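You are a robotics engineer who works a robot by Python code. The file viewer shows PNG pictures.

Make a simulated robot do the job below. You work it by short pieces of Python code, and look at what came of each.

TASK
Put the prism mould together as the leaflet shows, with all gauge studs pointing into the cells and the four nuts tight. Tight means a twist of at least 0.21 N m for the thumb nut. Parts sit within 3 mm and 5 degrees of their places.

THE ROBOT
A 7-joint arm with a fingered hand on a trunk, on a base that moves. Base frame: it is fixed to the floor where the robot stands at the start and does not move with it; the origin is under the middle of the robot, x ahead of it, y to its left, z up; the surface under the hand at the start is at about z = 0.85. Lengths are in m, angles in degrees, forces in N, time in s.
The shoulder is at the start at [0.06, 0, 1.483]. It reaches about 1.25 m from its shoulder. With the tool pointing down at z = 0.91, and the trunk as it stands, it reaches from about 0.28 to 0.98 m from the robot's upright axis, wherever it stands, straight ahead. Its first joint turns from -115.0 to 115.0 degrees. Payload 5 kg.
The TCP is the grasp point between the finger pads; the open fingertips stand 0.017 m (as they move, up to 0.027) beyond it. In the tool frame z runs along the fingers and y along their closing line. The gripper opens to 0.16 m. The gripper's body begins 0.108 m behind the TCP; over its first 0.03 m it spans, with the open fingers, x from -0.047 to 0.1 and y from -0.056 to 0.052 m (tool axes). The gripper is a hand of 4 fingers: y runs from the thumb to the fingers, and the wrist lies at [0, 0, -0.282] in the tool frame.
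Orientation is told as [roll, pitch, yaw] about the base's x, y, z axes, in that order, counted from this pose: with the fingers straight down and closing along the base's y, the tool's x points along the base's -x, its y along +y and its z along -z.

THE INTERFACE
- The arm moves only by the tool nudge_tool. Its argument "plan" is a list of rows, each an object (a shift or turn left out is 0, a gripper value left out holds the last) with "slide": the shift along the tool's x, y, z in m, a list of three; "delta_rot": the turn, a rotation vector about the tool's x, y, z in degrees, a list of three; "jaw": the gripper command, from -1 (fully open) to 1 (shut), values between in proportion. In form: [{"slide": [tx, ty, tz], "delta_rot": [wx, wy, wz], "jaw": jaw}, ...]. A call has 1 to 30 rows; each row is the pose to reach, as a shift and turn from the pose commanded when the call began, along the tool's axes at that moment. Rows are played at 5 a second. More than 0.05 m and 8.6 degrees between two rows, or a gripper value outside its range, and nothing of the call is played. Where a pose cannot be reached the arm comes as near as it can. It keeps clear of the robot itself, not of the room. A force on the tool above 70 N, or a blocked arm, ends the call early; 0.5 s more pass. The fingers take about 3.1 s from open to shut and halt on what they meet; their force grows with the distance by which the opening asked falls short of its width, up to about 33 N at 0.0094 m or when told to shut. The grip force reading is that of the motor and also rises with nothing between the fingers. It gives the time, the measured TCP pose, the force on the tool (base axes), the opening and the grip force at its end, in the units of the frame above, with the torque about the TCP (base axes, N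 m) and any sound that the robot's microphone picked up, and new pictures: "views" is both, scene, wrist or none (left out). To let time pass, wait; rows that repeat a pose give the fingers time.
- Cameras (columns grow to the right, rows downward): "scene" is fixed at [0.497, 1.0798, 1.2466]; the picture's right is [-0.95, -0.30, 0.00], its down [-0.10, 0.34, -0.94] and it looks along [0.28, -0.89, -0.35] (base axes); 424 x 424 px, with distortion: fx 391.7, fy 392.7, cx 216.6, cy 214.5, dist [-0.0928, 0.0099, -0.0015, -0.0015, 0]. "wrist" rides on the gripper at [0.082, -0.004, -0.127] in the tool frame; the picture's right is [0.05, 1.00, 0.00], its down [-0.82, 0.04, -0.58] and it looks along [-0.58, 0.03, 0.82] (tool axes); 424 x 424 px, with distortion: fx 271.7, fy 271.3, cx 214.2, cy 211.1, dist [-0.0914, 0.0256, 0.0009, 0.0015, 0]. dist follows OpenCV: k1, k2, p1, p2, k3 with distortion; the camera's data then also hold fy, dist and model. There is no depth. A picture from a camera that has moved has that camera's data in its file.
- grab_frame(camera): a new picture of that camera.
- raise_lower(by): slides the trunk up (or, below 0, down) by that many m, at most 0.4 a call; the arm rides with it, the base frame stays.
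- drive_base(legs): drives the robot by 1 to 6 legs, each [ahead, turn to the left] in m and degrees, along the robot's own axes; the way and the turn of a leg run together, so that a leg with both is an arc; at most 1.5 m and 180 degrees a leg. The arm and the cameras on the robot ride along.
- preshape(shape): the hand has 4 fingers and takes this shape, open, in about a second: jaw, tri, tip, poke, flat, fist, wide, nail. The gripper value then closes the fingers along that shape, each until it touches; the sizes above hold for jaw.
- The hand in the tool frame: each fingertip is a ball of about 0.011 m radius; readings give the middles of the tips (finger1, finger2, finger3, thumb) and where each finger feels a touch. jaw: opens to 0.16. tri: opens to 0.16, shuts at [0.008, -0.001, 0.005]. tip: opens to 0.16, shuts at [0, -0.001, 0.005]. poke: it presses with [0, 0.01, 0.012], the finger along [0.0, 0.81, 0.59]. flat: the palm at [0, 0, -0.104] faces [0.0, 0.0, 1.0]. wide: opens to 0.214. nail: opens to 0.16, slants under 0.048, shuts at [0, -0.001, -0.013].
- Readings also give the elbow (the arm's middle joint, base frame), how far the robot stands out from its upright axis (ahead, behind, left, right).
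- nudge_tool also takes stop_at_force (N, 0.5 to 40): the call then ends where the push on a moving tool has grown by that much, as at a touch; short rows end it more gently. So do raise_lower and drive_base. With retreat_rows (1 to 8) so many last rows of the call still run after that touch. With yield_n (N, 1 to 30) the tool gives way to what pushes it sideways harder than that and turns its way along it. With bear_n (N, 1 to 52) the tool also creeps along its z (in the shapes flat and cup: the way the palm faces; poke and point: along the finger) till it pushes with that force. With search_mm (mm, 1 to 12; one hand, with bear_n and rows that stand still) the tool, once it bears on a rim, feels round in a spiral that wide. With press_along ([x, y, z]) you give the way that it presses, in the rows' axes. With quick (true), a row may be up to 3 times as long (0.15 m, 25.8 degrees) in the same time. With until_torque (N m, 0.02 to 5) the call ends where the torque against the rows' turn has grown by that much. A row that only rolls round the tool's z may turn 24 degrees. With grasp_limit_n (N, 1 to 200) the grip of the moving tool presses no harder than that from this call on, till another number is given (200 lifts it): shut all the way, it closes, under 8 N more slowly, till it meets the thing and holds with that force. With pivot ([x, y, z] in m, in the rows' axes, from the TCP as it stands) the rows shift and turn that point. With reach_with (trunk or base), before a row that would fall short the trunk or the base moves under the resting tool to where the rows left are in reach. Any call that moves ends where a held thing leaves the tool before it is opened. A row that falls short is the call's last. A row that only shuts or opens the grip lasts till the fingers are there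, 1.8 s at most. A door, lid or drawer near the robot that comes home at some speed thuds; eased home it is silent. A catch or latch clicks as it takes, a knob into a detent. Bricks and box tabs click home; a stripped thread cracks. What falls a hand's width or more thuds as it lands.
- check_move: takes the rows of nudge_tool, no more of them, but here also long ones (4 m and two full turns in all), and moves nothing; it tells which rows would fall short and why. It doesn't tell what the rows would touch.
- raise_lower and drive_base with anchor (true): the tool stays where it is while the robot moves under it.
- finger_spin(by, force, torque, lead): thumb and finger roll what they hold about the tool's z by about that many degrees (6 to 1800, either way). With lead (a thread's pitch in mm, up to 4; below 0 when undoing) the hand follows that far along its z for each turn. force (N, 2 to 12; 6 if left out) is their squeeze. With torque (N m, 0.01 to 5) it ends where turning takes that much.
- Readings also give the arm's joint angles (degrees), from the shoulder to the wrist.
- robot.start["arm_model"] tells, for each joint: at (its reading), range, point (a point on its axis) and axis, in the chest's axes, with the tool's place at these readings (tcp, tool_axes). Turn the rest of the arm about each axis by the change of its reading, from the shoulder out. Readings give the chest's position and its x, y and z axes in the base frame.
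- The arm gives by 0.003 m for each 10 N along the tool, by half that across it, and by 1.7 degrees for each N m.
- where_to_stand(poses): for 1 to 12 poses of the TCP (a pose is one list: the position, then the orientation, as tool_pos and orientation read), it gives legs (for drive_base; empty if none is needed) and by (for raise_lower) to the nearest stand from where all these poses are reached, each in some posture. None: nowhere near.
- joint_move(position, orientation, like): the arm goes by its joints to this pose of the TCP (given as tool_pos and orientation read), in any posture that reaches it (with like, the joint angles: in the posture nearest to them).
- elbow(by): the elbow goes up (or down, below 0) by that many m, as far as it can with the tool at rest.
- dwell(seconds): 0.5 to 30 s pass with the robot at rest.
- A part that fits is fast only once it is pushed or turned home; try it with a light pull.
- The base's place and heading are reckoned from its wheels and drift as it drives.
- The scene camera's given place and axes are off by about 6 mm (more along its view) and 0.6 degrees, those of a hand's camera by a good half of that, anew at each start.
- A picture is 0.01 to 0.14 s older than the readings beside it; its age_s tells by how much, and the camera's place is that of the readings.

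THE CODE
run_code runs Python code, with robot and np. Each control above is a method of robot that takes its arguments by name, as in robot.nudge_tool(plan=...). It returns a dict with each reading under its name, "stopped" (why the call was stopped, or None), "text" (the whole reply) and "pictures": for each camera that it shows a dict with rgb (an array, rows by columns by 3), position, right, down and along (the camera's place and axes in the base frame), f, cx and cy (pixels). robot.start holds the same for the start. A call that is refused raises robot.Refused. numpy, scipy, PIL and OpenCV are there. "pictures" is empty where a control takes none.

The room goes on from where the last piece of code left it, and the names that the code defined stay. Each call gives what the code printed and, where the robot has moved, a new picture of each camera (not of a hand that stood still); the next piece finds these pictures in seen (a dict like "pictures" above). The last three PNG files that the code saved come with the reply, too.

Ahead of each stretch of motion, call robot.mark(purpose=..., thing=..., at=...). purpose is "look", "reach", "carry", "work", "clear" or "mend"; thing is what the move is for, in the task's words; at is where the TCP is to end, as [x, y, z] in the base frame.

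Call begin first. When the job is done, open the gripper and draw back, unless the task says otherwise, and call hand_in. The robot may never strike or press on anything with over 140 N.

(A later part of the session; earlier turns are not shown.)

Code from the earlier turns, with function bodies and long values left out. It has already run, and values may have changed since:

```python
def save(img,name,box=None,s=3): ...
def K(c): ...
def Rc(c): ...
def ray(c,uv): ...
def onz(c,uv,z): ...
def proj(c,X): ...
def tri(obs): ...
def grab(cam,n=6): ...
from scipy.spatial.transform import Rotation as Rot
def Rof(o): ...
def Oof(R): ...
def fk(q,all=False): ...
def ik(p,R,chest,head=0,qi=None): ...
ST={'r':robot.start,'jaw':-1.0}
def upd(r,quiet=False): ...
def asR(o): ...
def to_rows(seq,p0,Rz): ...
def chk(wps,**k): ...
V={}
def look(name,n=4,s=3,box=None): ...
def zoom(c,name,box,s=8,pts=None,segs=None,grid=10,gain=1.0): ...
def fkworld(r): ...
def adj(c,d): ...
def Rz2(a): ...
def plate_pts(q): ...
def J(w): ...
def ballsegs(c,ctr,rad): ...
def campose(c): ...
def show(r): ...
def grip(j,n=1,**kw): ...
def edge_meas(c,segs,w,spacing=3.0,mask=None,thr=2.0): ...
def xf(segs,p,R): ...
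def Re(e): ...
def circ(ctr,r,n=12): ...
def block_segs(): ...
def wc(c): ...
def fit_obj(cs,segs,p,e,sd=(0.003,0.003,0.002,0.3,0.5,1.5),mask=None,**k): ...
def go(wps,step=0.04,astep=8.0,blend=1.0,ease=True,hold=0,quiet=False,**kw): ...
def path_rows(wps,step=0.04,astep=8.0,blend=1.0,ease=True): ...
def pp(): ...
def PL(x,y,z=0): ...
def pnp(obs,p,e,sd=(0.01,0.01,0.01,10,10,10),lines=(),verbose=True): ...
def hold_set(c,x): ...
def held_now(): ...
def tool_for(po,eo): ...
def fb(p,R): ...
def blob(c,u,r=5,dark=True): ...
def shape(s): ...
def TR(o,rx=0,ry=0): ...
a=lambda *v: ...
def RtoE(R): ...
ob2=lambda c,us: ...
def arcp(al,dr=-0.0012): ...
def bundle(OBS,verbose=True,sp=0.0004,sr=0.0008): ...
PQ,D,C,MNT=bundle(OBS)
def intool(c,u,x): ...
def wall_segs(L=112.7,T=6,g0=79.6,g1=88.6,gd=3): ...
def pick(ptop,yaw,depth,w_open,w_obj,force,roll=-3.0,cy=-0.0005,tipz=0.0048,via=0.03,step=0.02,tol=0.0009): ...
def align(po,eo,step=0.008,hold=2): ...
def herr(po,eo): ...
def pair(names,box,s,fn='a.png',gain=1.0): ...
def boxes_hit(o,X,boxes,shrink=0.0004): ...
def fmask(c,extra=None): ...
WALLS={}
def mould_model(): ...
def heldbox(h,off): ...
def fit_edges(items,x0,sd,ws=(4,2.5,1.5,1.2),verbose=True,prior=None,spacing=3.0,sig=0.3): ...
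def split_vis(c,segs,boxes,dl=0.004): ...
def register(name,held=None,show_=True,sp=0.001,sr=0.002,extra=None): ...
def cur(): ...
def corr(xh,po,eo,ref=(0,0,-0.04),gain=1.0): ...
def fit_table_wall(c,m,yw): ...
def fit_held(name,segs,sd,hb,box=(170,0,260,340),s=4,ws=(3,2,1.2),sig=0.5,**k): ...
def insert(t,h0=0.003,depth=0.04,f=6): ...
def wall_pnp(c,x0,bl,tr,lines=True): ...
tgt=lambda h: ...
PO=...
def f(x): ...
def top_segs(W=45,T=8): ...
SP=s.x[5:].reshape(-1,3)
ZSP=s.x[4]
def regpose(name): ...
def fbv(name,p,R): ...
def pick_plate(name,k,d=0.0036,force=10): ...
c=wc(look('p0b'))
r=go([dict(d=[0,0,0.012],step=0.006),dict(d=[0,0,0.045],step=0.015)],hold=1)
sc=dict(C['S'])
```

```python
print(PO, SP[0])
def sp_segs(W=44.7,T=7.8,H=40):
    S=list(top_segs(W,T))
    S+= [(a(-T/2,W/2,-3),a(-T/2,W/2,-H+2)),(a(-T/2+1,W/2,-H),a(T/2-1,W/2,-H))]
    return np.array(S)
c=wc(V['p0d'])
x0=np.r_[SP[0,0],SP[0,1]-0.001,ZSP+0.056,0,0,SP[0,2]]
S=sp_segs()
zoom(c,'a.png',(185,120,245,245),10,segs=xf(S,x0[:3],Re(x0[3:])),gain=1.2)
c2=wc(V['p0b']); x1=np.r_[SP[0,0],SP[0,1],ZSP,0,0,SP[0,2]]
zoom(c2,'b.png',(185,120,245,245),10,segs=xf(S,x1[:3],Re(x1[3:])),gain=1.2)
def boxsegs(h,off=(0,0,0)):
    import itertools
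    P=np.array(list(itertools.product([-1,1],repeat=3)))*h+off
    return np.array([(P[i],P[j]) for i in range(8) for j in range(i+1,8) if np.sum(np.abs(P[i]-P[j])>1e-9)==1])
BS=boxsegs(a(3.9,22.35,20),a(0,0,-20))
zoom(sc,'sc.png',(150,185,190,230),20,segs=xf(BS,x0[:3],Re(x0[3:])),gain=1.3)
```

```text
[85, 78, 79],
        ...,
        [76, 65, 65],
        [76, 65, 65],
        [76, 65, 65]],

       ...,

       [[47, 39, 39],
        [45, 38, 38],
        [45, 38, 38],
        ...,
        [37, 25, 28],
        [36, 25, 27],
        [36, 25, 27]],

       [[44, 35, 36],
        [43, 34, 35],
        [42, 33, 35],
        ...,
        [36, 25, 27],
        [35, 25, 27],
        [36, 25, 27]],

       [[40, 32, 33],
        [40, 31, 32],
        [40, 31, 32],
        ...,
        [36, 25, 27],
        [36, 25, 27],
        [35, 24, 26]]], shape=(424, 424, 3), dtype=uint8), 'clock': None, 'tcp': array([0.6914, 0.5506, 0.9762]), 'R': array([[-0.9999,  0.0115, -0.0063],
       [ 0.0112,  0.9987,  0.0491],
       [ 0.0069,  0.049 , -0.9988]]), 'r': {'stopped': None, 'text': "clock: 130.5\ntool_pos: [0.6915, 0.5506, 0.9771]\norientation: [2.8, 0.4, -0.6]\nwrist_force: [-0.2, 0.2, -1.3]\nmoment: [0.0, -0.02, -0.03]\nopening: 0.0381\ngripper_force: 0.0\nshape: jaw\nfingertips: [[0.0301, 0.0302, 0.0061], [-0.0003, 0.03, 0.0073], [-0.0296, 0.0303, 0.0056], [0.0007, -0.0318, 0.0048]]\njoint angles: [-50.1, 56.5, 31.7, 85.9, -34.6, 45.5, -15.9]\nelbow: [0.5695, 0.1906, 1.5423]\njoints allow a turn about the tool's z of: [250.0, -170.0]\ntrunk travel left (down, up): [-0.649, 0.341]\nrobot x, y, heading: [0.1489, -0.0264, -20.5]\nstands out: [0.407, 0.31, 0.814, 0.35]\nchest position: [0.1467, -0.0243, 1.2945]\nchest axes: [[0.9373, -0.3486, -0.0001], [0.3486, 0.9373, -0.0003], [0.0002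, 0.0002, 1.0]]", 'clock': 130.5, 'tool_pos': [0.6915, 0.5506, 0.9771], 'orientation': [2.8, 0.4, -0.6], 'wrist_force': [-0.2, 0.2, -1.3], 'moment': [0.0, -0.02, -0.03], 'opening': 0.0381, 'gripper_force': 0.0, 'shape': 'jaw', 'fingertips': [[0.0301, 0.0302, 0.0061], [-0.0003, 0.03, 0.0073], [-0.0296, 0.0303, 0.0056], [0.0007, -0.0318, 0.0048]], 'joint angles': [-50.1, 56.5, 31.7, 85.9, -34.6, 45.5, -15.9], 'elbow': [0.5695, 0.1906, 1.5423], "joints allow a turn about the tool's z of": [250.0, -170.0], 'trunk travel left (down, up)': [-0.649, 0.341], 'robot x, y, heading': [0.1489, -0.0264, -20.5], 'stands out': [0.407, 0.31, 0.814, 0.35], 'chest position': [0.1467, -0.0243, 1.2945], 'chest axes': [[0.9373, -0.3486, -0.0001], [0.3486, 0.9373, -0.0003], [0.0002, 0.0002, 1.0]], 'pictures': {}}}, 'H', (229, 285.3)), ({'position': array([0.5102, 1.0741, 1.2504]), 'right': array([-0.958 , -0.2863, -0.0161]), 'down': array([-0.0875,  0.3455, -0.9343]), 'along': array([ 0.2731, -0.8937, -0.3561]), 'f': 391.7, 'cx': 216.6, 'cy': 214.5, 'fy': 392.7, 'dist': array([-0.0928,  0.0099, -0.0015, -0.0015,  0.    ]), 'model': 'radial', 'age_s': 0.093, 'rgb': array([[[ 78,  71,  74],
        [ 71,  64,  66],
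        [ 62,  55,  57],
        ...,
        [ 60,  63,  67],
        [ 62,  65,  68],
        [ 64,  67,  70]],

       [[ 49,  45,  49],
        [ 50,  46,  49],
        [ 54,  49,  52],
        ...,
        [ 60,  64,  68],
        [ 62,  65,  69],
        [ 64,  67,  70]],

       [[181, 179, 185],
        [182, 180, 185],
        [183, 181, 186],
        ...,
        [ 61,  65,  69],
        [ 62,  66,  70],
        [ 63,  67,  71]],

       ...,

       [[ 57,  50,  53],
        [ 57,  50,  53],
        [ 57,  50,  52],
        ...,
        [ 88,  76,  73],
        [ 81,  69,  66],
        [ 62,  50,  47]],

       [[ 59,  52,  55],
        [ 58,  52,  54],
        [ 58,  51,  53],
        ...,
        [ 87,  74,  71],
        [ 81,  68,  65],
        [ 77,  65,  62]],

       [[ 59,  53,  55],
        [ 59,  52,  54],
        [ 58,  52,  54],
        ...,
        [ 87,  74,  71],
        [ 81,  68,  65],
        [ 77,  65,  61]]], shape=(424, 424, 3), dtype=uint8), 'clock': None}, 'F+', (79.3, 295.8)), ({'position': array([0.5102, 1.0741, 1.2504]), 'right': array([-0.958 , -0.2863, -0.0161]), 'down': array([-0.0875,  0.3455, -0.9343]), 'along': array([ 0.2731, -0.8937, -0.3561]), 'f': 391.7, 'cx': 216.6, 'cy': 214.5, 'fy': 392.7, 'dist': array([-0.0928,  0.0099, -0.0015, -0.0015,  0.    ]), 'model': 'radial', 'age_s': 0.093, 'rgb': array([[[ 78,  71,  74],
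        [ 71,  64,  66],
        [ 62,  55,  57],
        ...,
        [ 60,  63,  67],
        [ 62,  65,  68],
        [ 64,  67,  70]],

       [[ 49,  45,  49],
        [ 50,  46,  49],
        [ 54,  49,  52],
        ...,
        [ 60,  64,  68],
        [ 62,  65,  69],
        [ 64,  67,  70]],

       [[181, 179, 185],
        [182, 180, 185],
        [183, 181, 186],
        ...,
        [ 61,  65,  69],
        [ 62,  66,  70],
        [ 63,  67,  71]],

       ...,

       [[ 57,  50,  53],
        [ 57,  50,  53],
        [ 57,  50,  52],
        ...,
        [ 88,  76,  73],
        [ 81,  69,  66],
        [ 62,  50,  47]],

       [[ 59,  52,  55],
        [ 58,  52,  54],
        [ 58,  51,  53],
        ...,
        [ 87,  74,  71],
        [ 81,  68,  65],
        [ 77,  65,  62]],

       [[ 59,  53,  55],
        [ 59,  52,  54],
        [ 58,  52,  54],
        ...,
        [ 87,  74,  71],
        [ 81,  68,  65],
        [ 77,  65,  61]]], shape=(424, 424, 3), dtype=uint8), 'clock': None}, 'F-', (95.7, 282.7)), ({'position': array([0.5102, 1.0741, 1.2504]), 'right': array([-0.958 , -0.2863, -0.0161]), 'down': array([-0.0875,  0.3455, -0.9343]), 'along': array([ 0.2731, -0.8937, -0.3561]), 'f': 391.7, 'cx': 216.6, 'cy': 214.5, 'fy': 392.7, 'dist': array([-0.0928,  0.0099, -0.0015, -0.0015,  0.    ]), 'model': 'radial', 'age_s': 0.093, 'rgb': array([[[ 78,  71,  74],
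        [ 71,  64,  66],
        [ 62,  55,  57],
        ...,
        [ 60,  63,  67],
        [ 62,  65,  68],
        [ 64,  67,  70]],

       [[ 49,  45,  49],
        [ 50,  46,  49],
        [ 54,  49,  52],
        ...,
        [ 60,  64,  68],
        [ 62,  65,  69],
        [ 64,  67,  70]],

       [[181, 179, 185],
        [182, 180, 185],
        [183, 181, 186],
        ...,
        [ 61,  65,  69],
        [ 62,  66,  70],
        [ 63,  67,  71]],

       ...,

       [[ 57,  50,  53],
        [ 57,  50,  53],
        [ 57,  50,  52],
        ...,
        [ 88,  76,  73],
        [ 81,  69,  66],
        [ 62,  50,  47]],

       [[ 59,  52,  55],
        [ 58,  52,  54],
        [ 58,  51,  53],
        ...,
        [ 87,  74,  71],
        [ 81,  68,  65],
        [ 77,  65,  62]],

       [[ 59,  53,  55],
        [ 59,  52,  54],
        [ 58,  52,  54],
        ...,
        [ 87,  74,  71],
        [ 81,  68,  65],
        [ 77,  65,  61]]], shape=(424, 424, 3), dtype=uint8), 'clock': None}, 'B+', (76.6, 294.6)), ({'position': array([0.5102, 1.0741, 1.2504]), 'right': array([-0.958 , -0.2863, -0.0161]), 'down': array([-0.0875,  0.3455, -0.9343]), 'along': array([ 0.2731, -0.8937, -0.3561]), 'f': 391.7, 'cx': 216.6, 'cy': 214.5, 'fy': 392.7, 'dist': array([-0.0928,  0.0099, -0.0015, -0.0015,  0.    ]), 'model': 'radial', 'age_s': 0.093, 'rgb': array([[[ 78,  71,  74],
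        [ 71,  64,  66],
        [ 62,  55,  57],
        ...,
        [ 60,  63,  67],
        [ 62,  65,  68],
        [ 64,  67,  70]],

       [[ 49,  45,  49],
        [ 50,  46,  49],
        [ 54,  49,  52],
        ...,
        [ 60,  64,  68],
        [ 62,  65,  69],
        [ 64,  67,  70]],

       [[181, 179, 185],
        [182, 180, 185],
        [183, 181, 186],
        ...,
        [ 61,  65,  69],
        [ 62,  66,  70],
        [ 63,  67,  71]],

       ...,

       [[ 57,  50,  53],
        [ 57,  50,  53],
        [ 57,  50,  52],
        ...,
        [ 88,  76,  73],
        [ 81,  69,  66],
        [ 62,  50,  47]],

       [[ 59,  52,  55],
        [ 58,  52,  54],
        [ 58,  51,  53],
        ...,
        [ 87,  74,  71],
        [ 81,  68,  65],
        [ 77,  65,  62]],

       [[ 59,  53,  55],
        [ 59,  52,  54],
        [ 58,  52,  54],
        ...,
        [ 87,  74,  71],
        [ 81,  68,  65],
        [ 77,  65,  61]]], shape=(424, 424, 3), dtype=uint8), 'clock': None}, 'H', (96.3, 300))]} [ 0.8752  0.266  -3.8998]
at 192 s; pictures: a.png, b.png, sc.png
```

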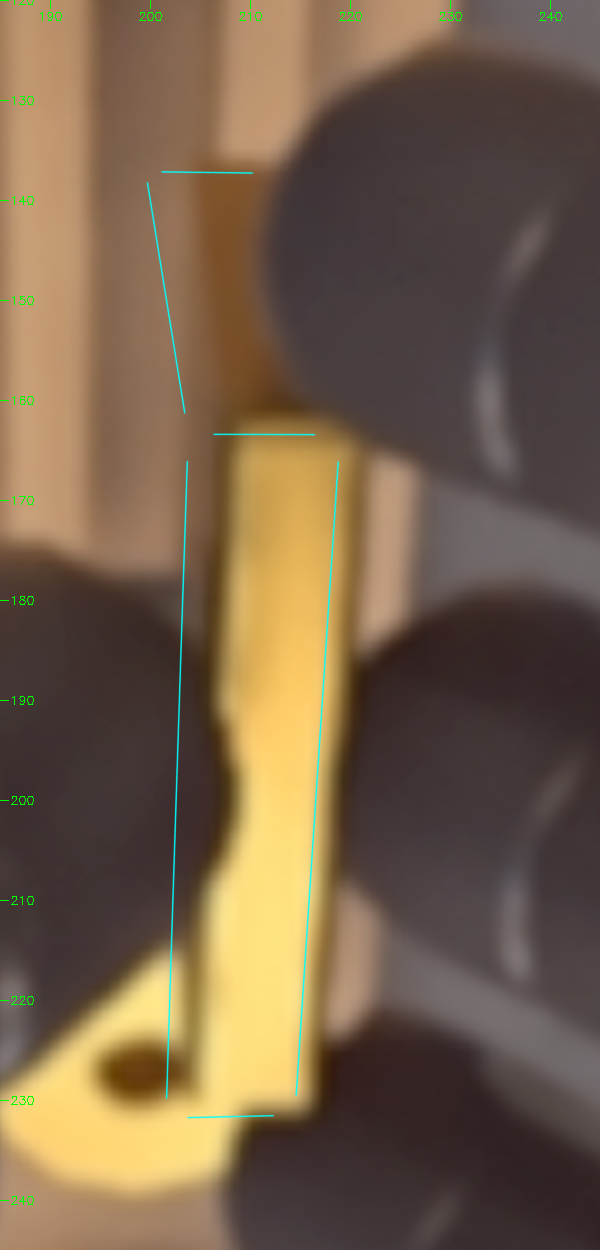

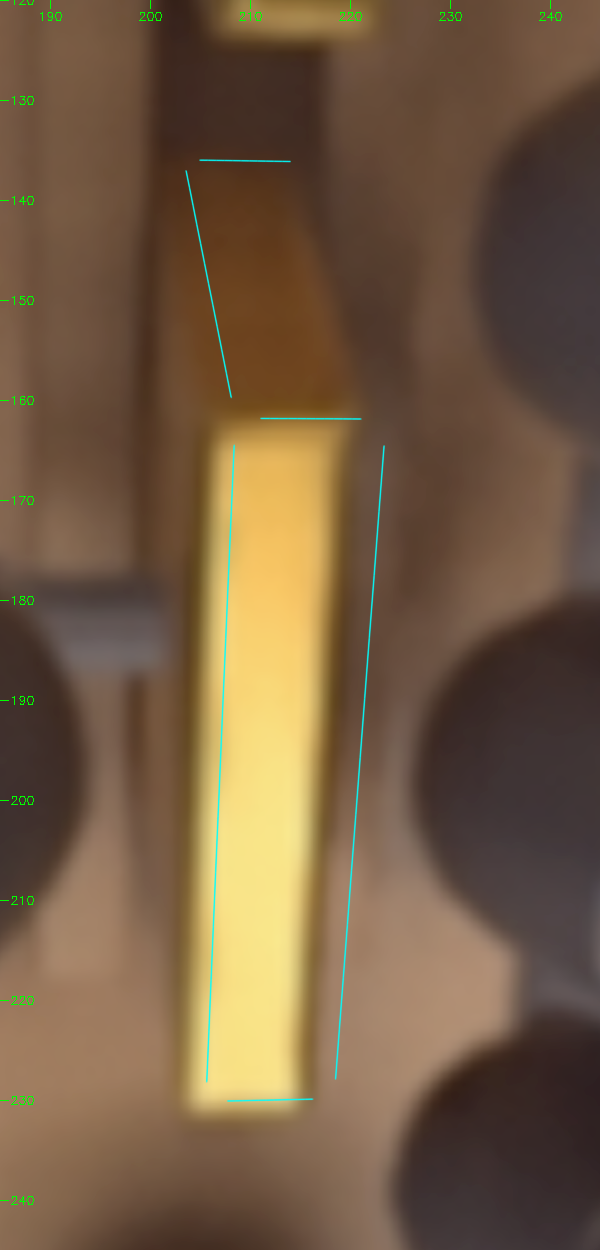

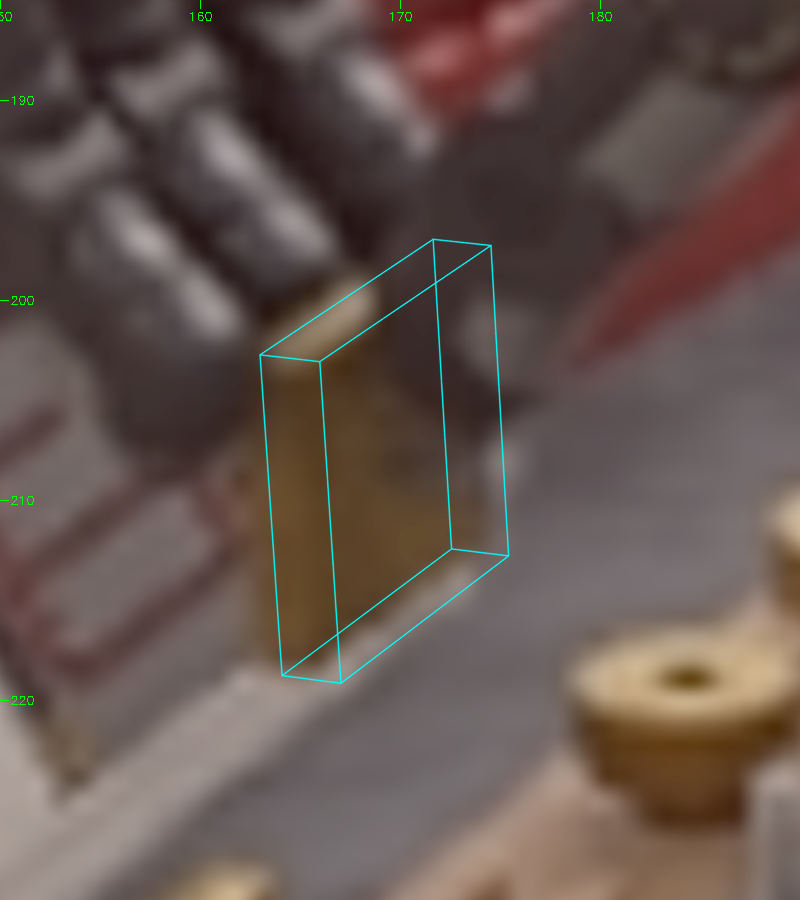

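```python
def sps(W=44.7,T=6.4,T2=7.8,H=40,side=True):
    S=list(top_segs(W,T))
    if side: S+= [(a(-T2/2,W/2,-6),a(-T2/2,W/2,-H+2)),(a(-T2/2+1,W/2,-H),a(T2/2-2.5,W/2,-H))]
    return np.array(S)
c2=wc(V['p0b']); x1=np.r_[SP[0,0]-0.0012,SP[0,1],ZSP,0,0,SP[0,2],44.7,6.4]
xa=fit_edges([(lambda x:c2,lambda x:xf(sps(x[6],x[7],side=False),x[:3],Re(x[3:6])),None)],x1,[.002,.002,.0005,.1,.1,1,1,1],spacing=1.5,ws=(2.5,1.5,1.2))
zoom(c2,'b.png',(185,120,245,245),10,segs=xf(sps(xa[6],xa[7]),xa[:3],Re(xa[3:6])),gain=1.2)
S=sps(xa[6],xa[7])
x0=np.r_[SP[0,0]+0.0015,SP[0,1]-0.0005,ZSP+0.056,0,0,SP[0,2]]
xb=fit_edges([(lambda x:c,lambda x:xf(S,x[:3],Re(x[3:6])),None)],x0,[.002,.002,.002,1.5,3,2],spacing=1.5,ws=(2.5,1.5,1.2))
zoom(c,'a.png',(185,120,245,245),10,segs=xf(S,xb[:3],Re(xb[3:6])),gain=1.2)
hold_set(V['p0b'],xa[:6]); print(ST['held'][0]); hold_set(V['p0d'],xb); print(ST['held'][0])
zoom(sc,'sc.png',(150,185,190,230),20,segs=xf(BS,xb[:3],Re(xb[3:])),gain=1.3)
```

```text
fit [ 0.8734  0.2657  0.8979  0.0028  0.0011 -3.8067 44.9878  6.2787] 
  sd [0.     0.0003 0.0005 0.0998 0.1    0.0908 0.2271 0.0448] n 92 mad px 0.08
fit [ 0.8767  0.2654  0.9537  0.0383 -1.3956 -4.4684] 
  sd [0.     0.0002 0.0003 0.1756 0.1725 0.1025] n 101 mad px 0.17
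[-0.0013  0.      0.0021]
[-0.0008  0.0008  0.0015]
at 192 s; pictures: b.png, a.png, sc.png
```

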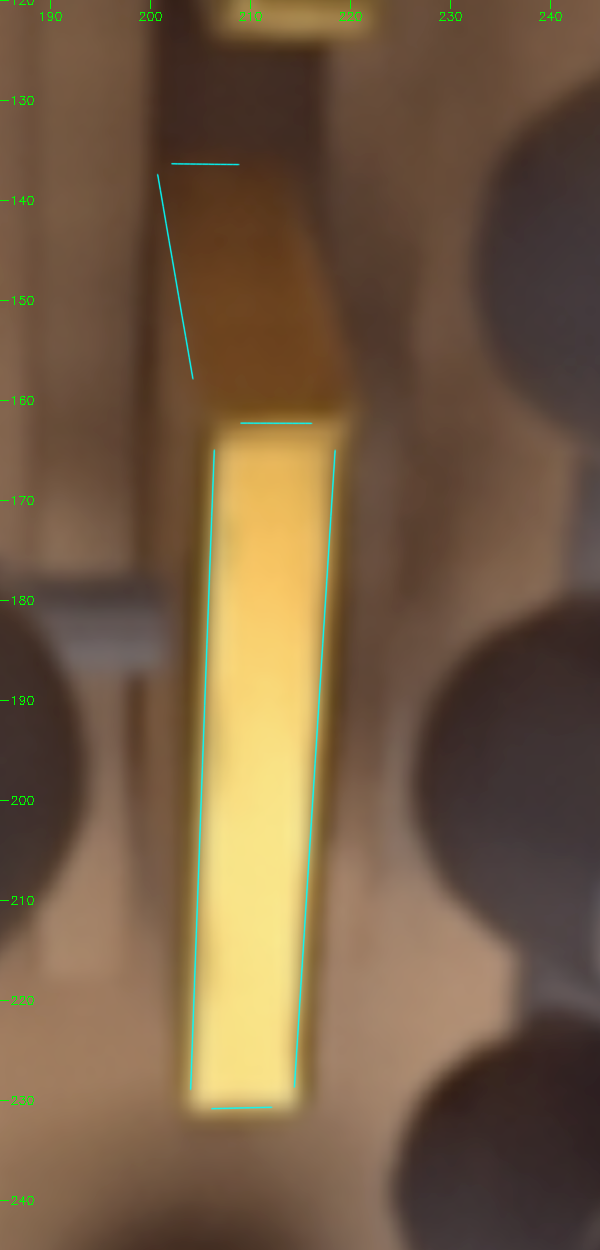

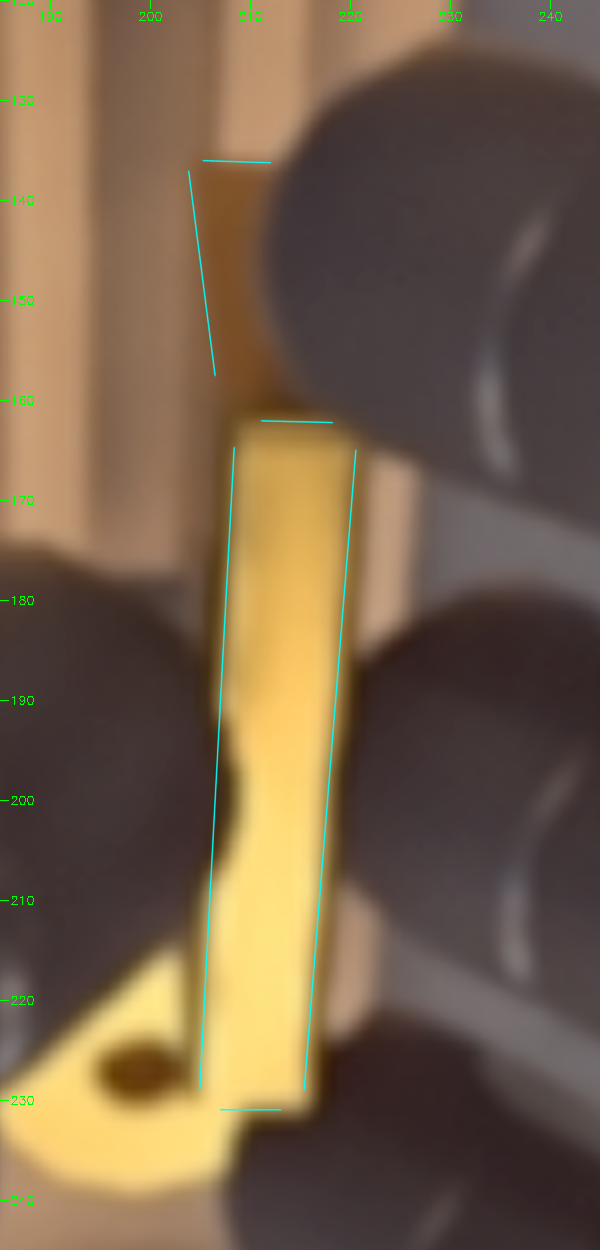

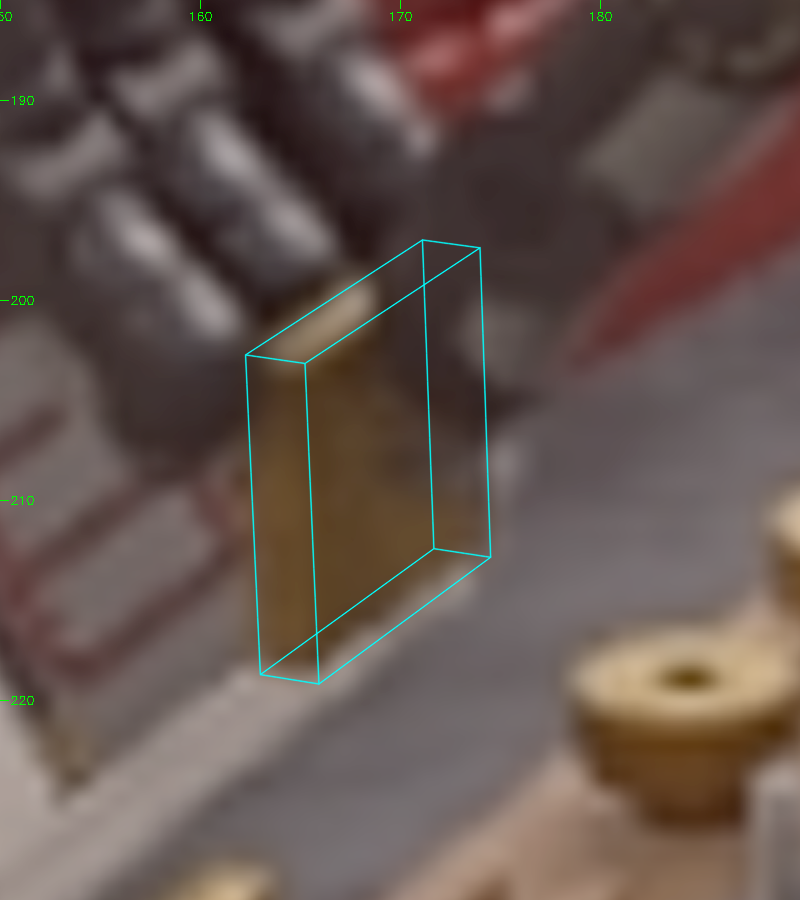

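```python
SPS=sps(xa[6],xa[7]); SPH=(a(4,22.5,20),a(0,0,-20))
def sp_target(cx,sy,h): return PL(cx,sy*0.0839,0.04+0.04+h),[0,0,PQ[3]+90*sy]
po,eo=sp_target(0.052,1,0.005)
p,R=tool_for(po,eo); print(p,Oof(R))
p0,R0=cur()
mid=(p+p0)/2; mid[2]=0.966
Rm=Rot.from_matrix([R0,R]).mean().as_matrix()
r=go([dict(p=mid,o=Rm),dict(p=p,o=R)],step=0.02,hold=1)
look('p0e')
xh=fit_held('p0e',SPS,[.002,.002,.001,1,2,1.5],SPH,box=(130,90,300,290),s=5)
t=corr(xh,po,eo)
```

```text
[0.7478 0.3016 0.9525] [ 3.9371  0.0757 -3.3211]
clock:195.3 | stopped:None | tool_pos:[0.747, 0.3003, 0.9526] | orientation:[3.7, -0.2, -3.3] | wrist_force:[-0.2, -0.2, -2.4] | moment:[0.01, 0.0, 0.0] | opening:0.0012 | gripper_force:10.2
    touch [[0.0219, 0.0037, 0.0059], [0.0005, 0.0044, 0.0055], [-0.0232, 0.0048, 0.0058], [-0.0005, -0.0037, 0.007]]
register p0e shift mm (mould axes) [-0.42  1.38  0.94] rot deg [ 0.05 -0.01 -0.15] n 568 mad 0.53
fit [ 0.7493  0.3031  0.9508 -0.6906  0.5669 84.2006] 
  sd [0.0003 0.0001 0.0005 0.3516 0.3775 0.2353] n 74 mad px 0.42
correction mm [-1.1 -0.3  0.3] deg [0.62 0.64 2.05]
at 195 s; pictures: scene, wrist, p0e.png, reg.png, held.png
```

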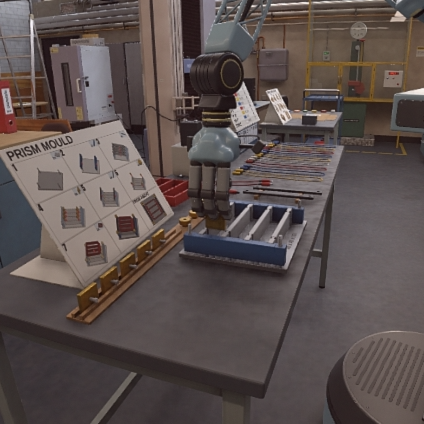

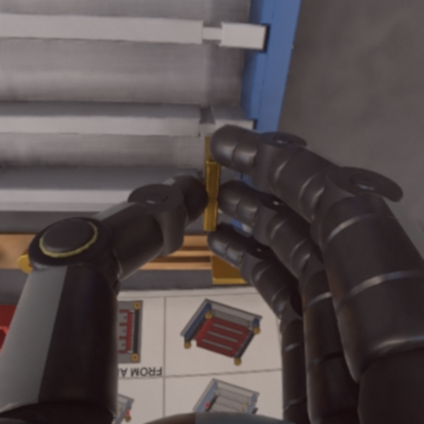

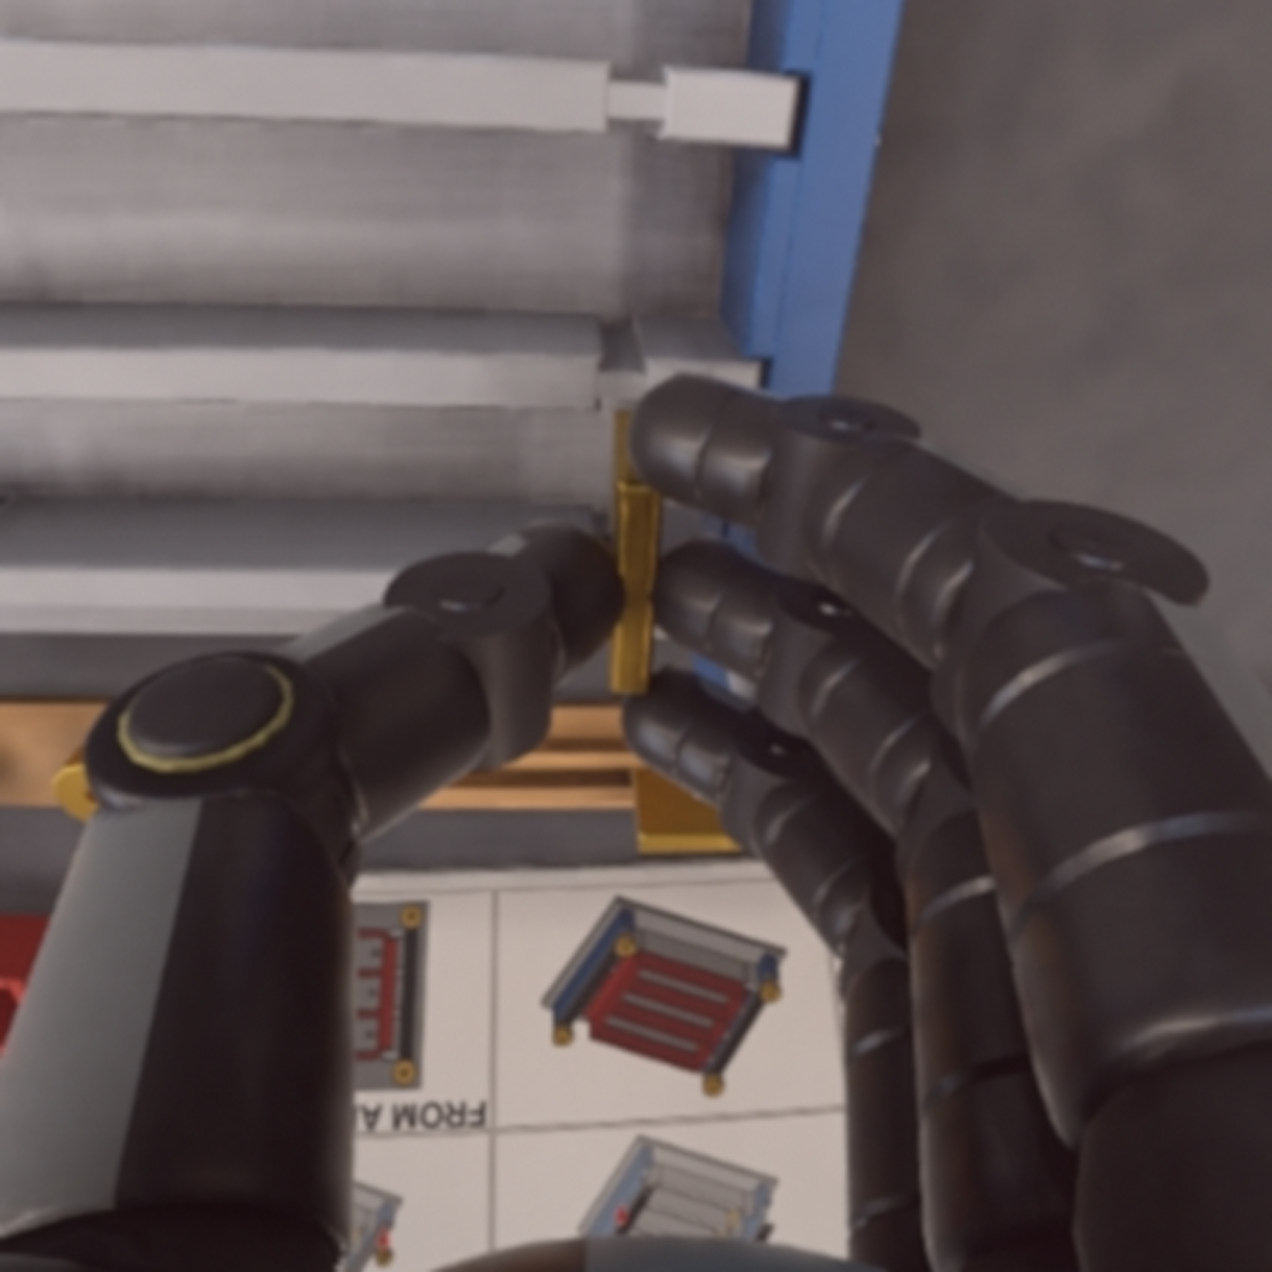

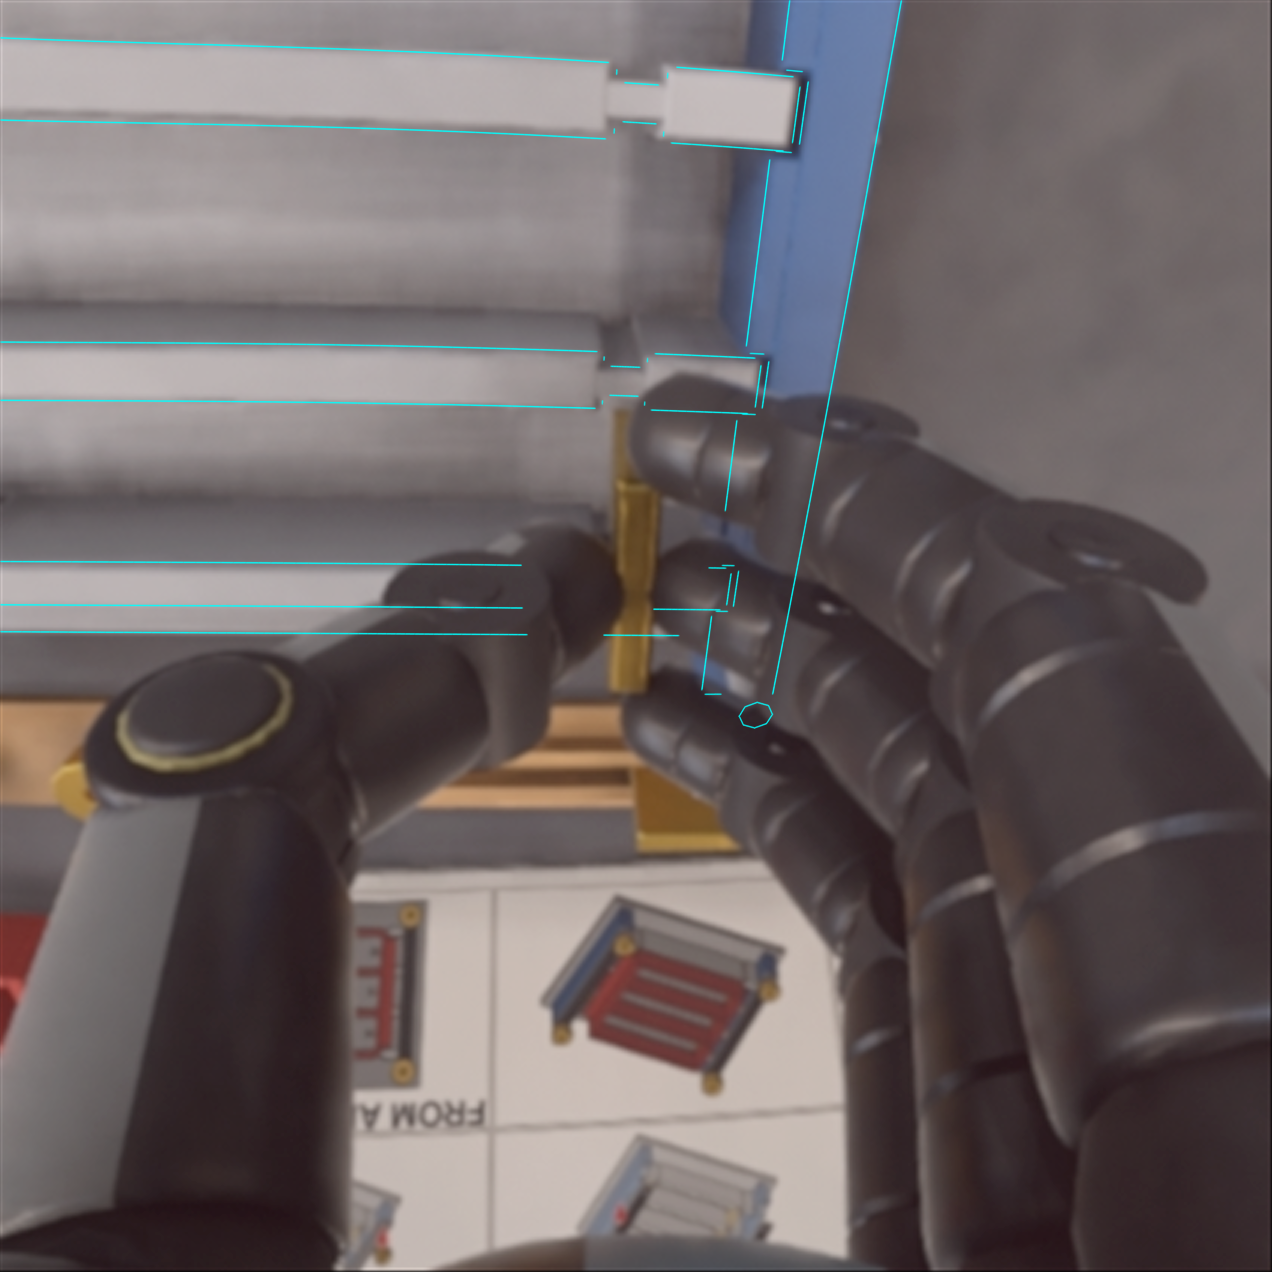

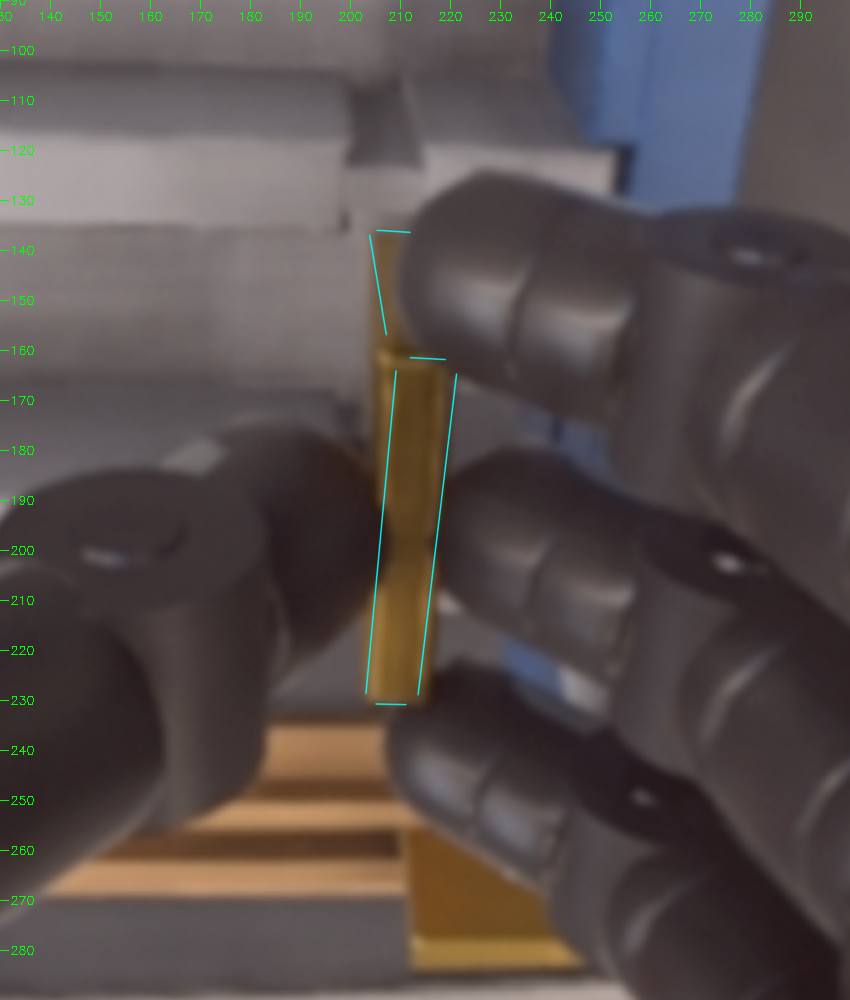

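```python
c=V['p0e']['reg']
zoom(c,'a.png',(180,10,290,70),10,gain=1.0)
zoom(c,'b.png',(180,95,250,240),9,gain=1.3)
def chroma(c):
    im=c['rgb'].astype(float); y=((im[...,0]+im[...,1])/2-im[...,2])/(im.sum(2)/3+15)
    d=dict(c); d['rgb']=np.repeat(np.clip(y*220,0,255)[...,None],3,2).astype(np.uint8); return d
zoom(chroma(c),'c.png',(180,95,250,240),9)
```

```text
at 195 s; pictures: a.png, b.png, c.png
```

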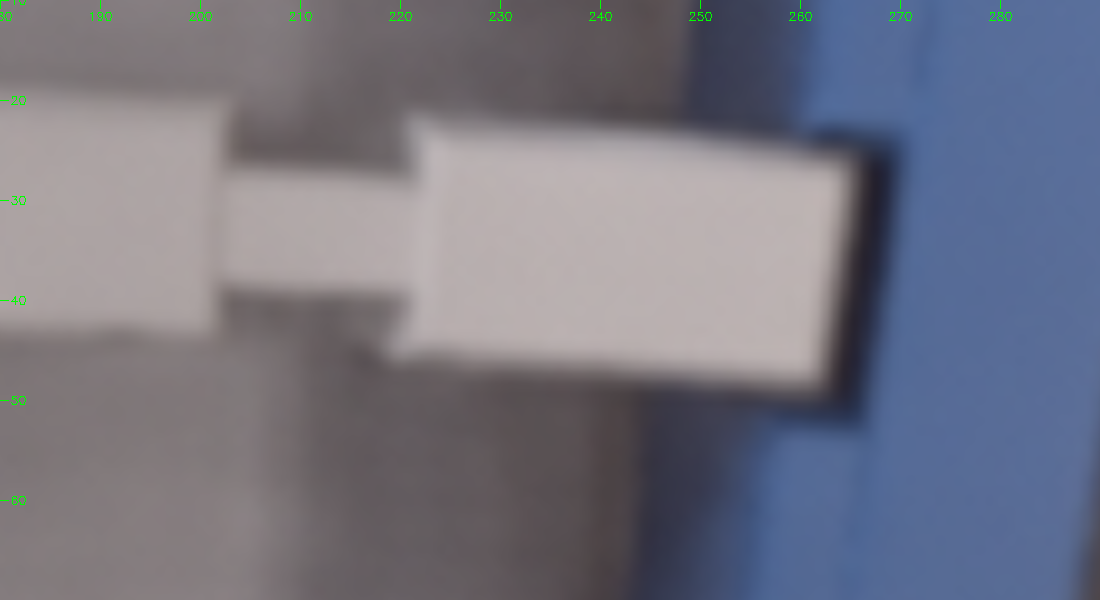

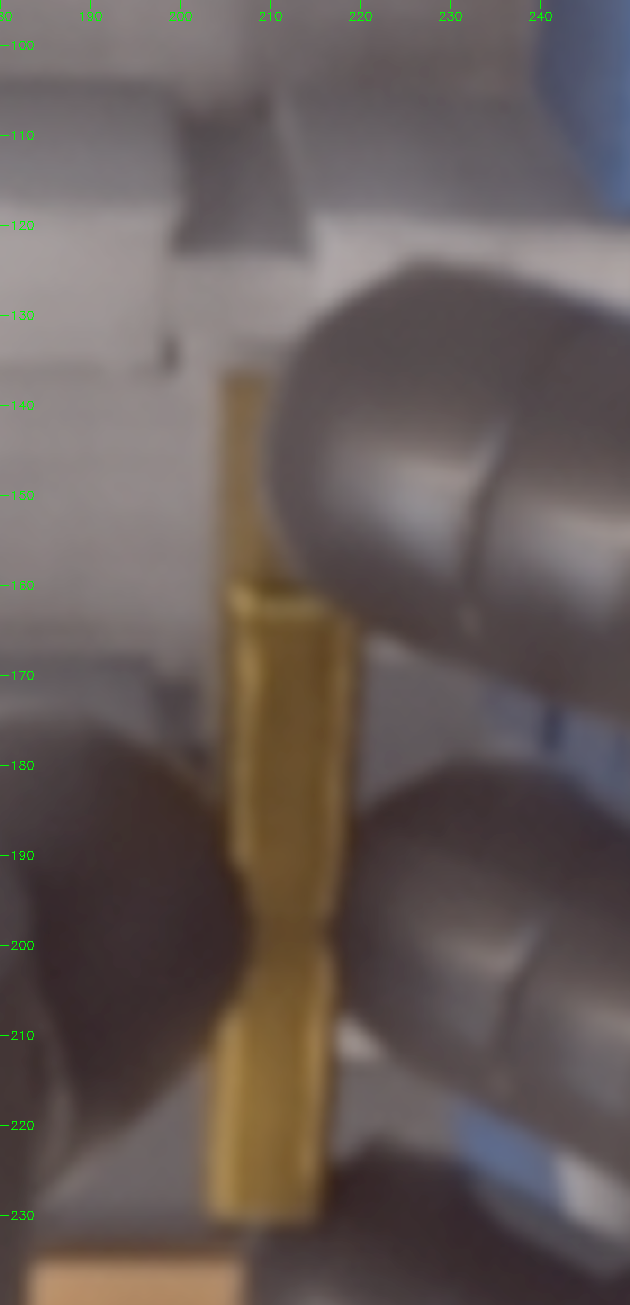

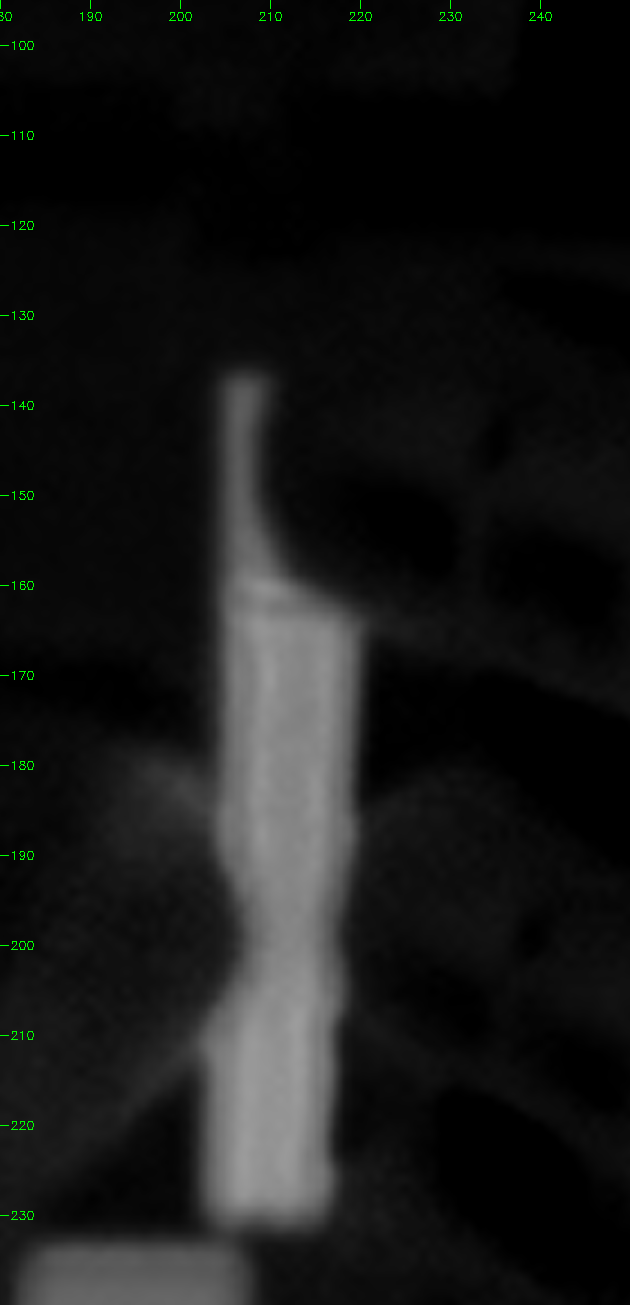

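```python
def sil(W=45,T=8.2,H=40):
    z=-1.0
    return np.array([(a(-T/2,W/2-2,z),a(-T/2,W/2-11,z)),(a(-T/2,-W/2+2,z),a(-T/2,-W/2+11,z)),(a(T/2,W/2-3,z),a(T/2,W/2-13,z)),(a(T/2,-W/2+2,z),a(T/2,-W/2+13,z)),
      (a(-T/2+1.5,-W/2,-.4),a(T/2-1.5,-W/2,-.4)),(a(-T/2,W/2,-5),a(-T/2,W/2,-H+3)),(a(-T/2+1,W/2,-H),a(-T/2+3.2,W/2,-H))])
SIL=sil()
def fit_sp(name,x0=None,sd=(.002,.002,.0007,1,3,2),reg=True,show_=False):
    c=register(name,held=heldbox(*SPH),show_=show_) if reg else wc(V[name])
    pc,Rcm=campose(V[name]); c0=wc(V[name])
    po=pc+Rcm@ST['held'][0]; Rh=Rcm@ST['held'][1]; Rd=Rc(c).T@Rc(c0); po=c['position']+Rd@(po-c0['position']); Rh=Rd@Rh
    ch=chroma(c)
    def pose(d): return po+Rh@d[:3],Rh@Re(d[3:])
    d=fit_edges([(lambda d:ch,lambda d:xf(SIL,*pose(d)),None)],np.zeros(6),sd,spacing=1.2,ws=(3.5,2,1.2),sig=0.5)
    p,R=pose(d); x=np.r_[p,RtoE(R)]
    ST['held']=(Rcm.T@(c0['position']+Rd.T@(x[:3]-c['position'])-pc),Rcm.T@Rd.T@Re(x[3:]))
    zoom(c,'held.png',(165,95,255,240),7,segs=xf(SIL,p,R),gain=1.2); print('held in tool',ST['held'][0]*1000,'pose',x)
    return x
hold_set(V['p0d'],xb)
xh=fit_sp('p0e')
t=corr(xh,po,eo)
Rm=Rz2(-PQ[3])
for k,(ctr,Rw) in WALLS.items(): print(k,(Rm@(ctr-PQ[:3])*1000).round(1),RtoE(Rw).round(2))
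for uv in [(202.5,26),(222,28),(202,39),(221,39.5),(199,123),(215,123.5),(199,133)]:
    print(uv,(Rm@(onz(c,uv,PQ[2]+0.04)-PQ[:3])*1000).round(1))
```

```text
register p0e shift mm (mould axes) [-0.42  1.38  0.94] rot deg [ 0.05 -0.01 -0.15] n 568 mad 0.53
fit [-0.0007 -0.0002 -0.0003 -0.398  -2.5646  0.6021] 
  sd [0.0001 0.0006 0.0005 0.8256 0.2627 0.1665] n 73 mad px 0.14
held in tool [-1.038   0.0888  1.7213] pose [ 0.7497  0.3028  0.9505 -0.6215 -2.6084 86.8668]
correction mm [-1.4 -2.2  0.5] deg [-2.57  0.78 -0.6 ]
0 [-78.    0.5  40. ] [  0.     0.   -93.75]
1 [-26.    0.2  40. ] [  0.     0.   -93.75]
2 [26. -0. 40.] [  0.     0.   -93.75]
3 [77.8 -0.2 40. ] [  0.     0.   -93.75]
(202.5, 26) [-29.6  78.   40. ]
(222, 28) [-29.3  88.6  40. ]
(202, 39) [-23.4  78.   40. ]
(221, 39.5) [-23.7  88.5  40. ]
(199, 123) [23.6 78.1 40. ]
(215, 123.5) [23.6 88.2 40. ]
(199, 133) [30.2 78.3 40. ]
at 195 s; pictures: held.png
```

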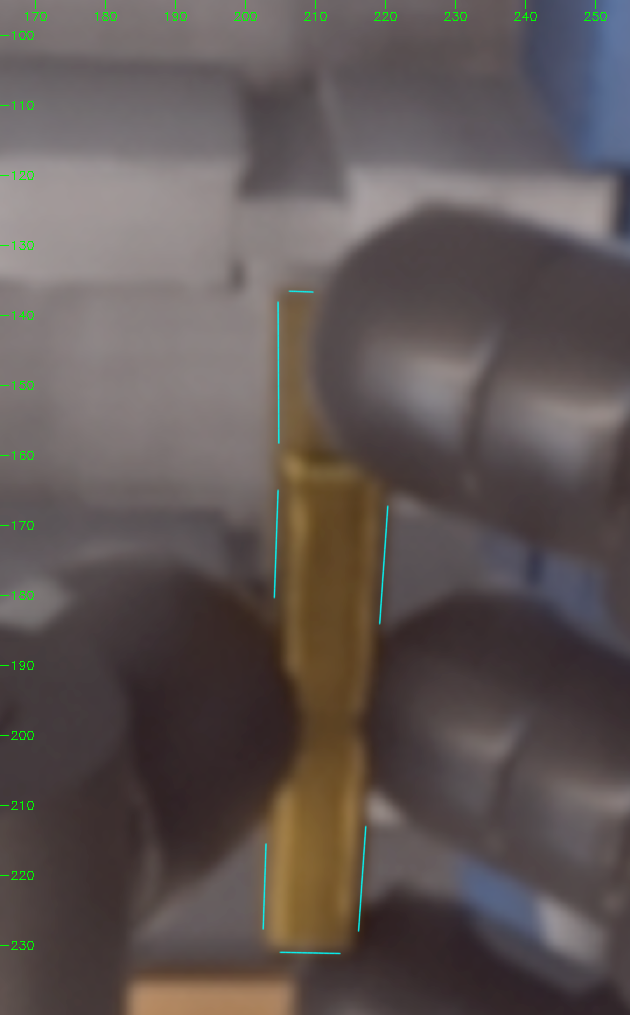

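```python
def sp_target(cx,sy,h,gy=0.0834): return PL(cx,sy*gy,0.04+0.04+h),[0,0,PQ[3]+90*sy]
po,eo=sp_target(0.052,1,0.003)
t=corr(xh,po,eo)
r=go([dict(p=t['p'],o=t['o'],n=2)],hold=1)
look('p0f',s=1)
xh=fit_sp('p0f'); t=corr(xh,po,eo)
```

```text
correction mm [-1.4 -2.7 -1.5] deg [-2.57  0.78 -0.6 ]
clock:196.4 | stopped:None | tool_pos:[0.7472, 0.3007, 0.9508] | orientation:[1.0, 0.7, -3.8] | wrist_force:[0.8, 0.6, -1.5] | moment:[-0.02, 0.0, 0.01] | opening:0.0006 | gripper_force:9.6
    touch [[0.0221, 0.0047, 0.0071], [0.0, 0.0038, 0.0065], [-0.023, 0.0055, 0.0057], [-0.0007, -0.0044, 0.0054]]
register p0f shift mm (mould axes) [ 1.16 -0.33 -0.59] rot deg [-0.02 -0.07 -0.19] n 576 mad 0.51
fit [-0.      0.     -0.0009 -0.7348 -0.3658  0.1091] 
  sd [0.0001 0.0006 0.0005 0.8338 0.2699 0.1685] n 73 mad px 0.21
held in tool [-1.0336  0.0612  2.6314] pose [ 0.7485  0.3015  0.9481 -0.5019  0.0512 86.4297]
correction mm [-0.3  0.5  1. ] deg [ 0.08  0.5  -0.18]
at 196 s; pictures: scene, wrist, p0f.png, held.png
```

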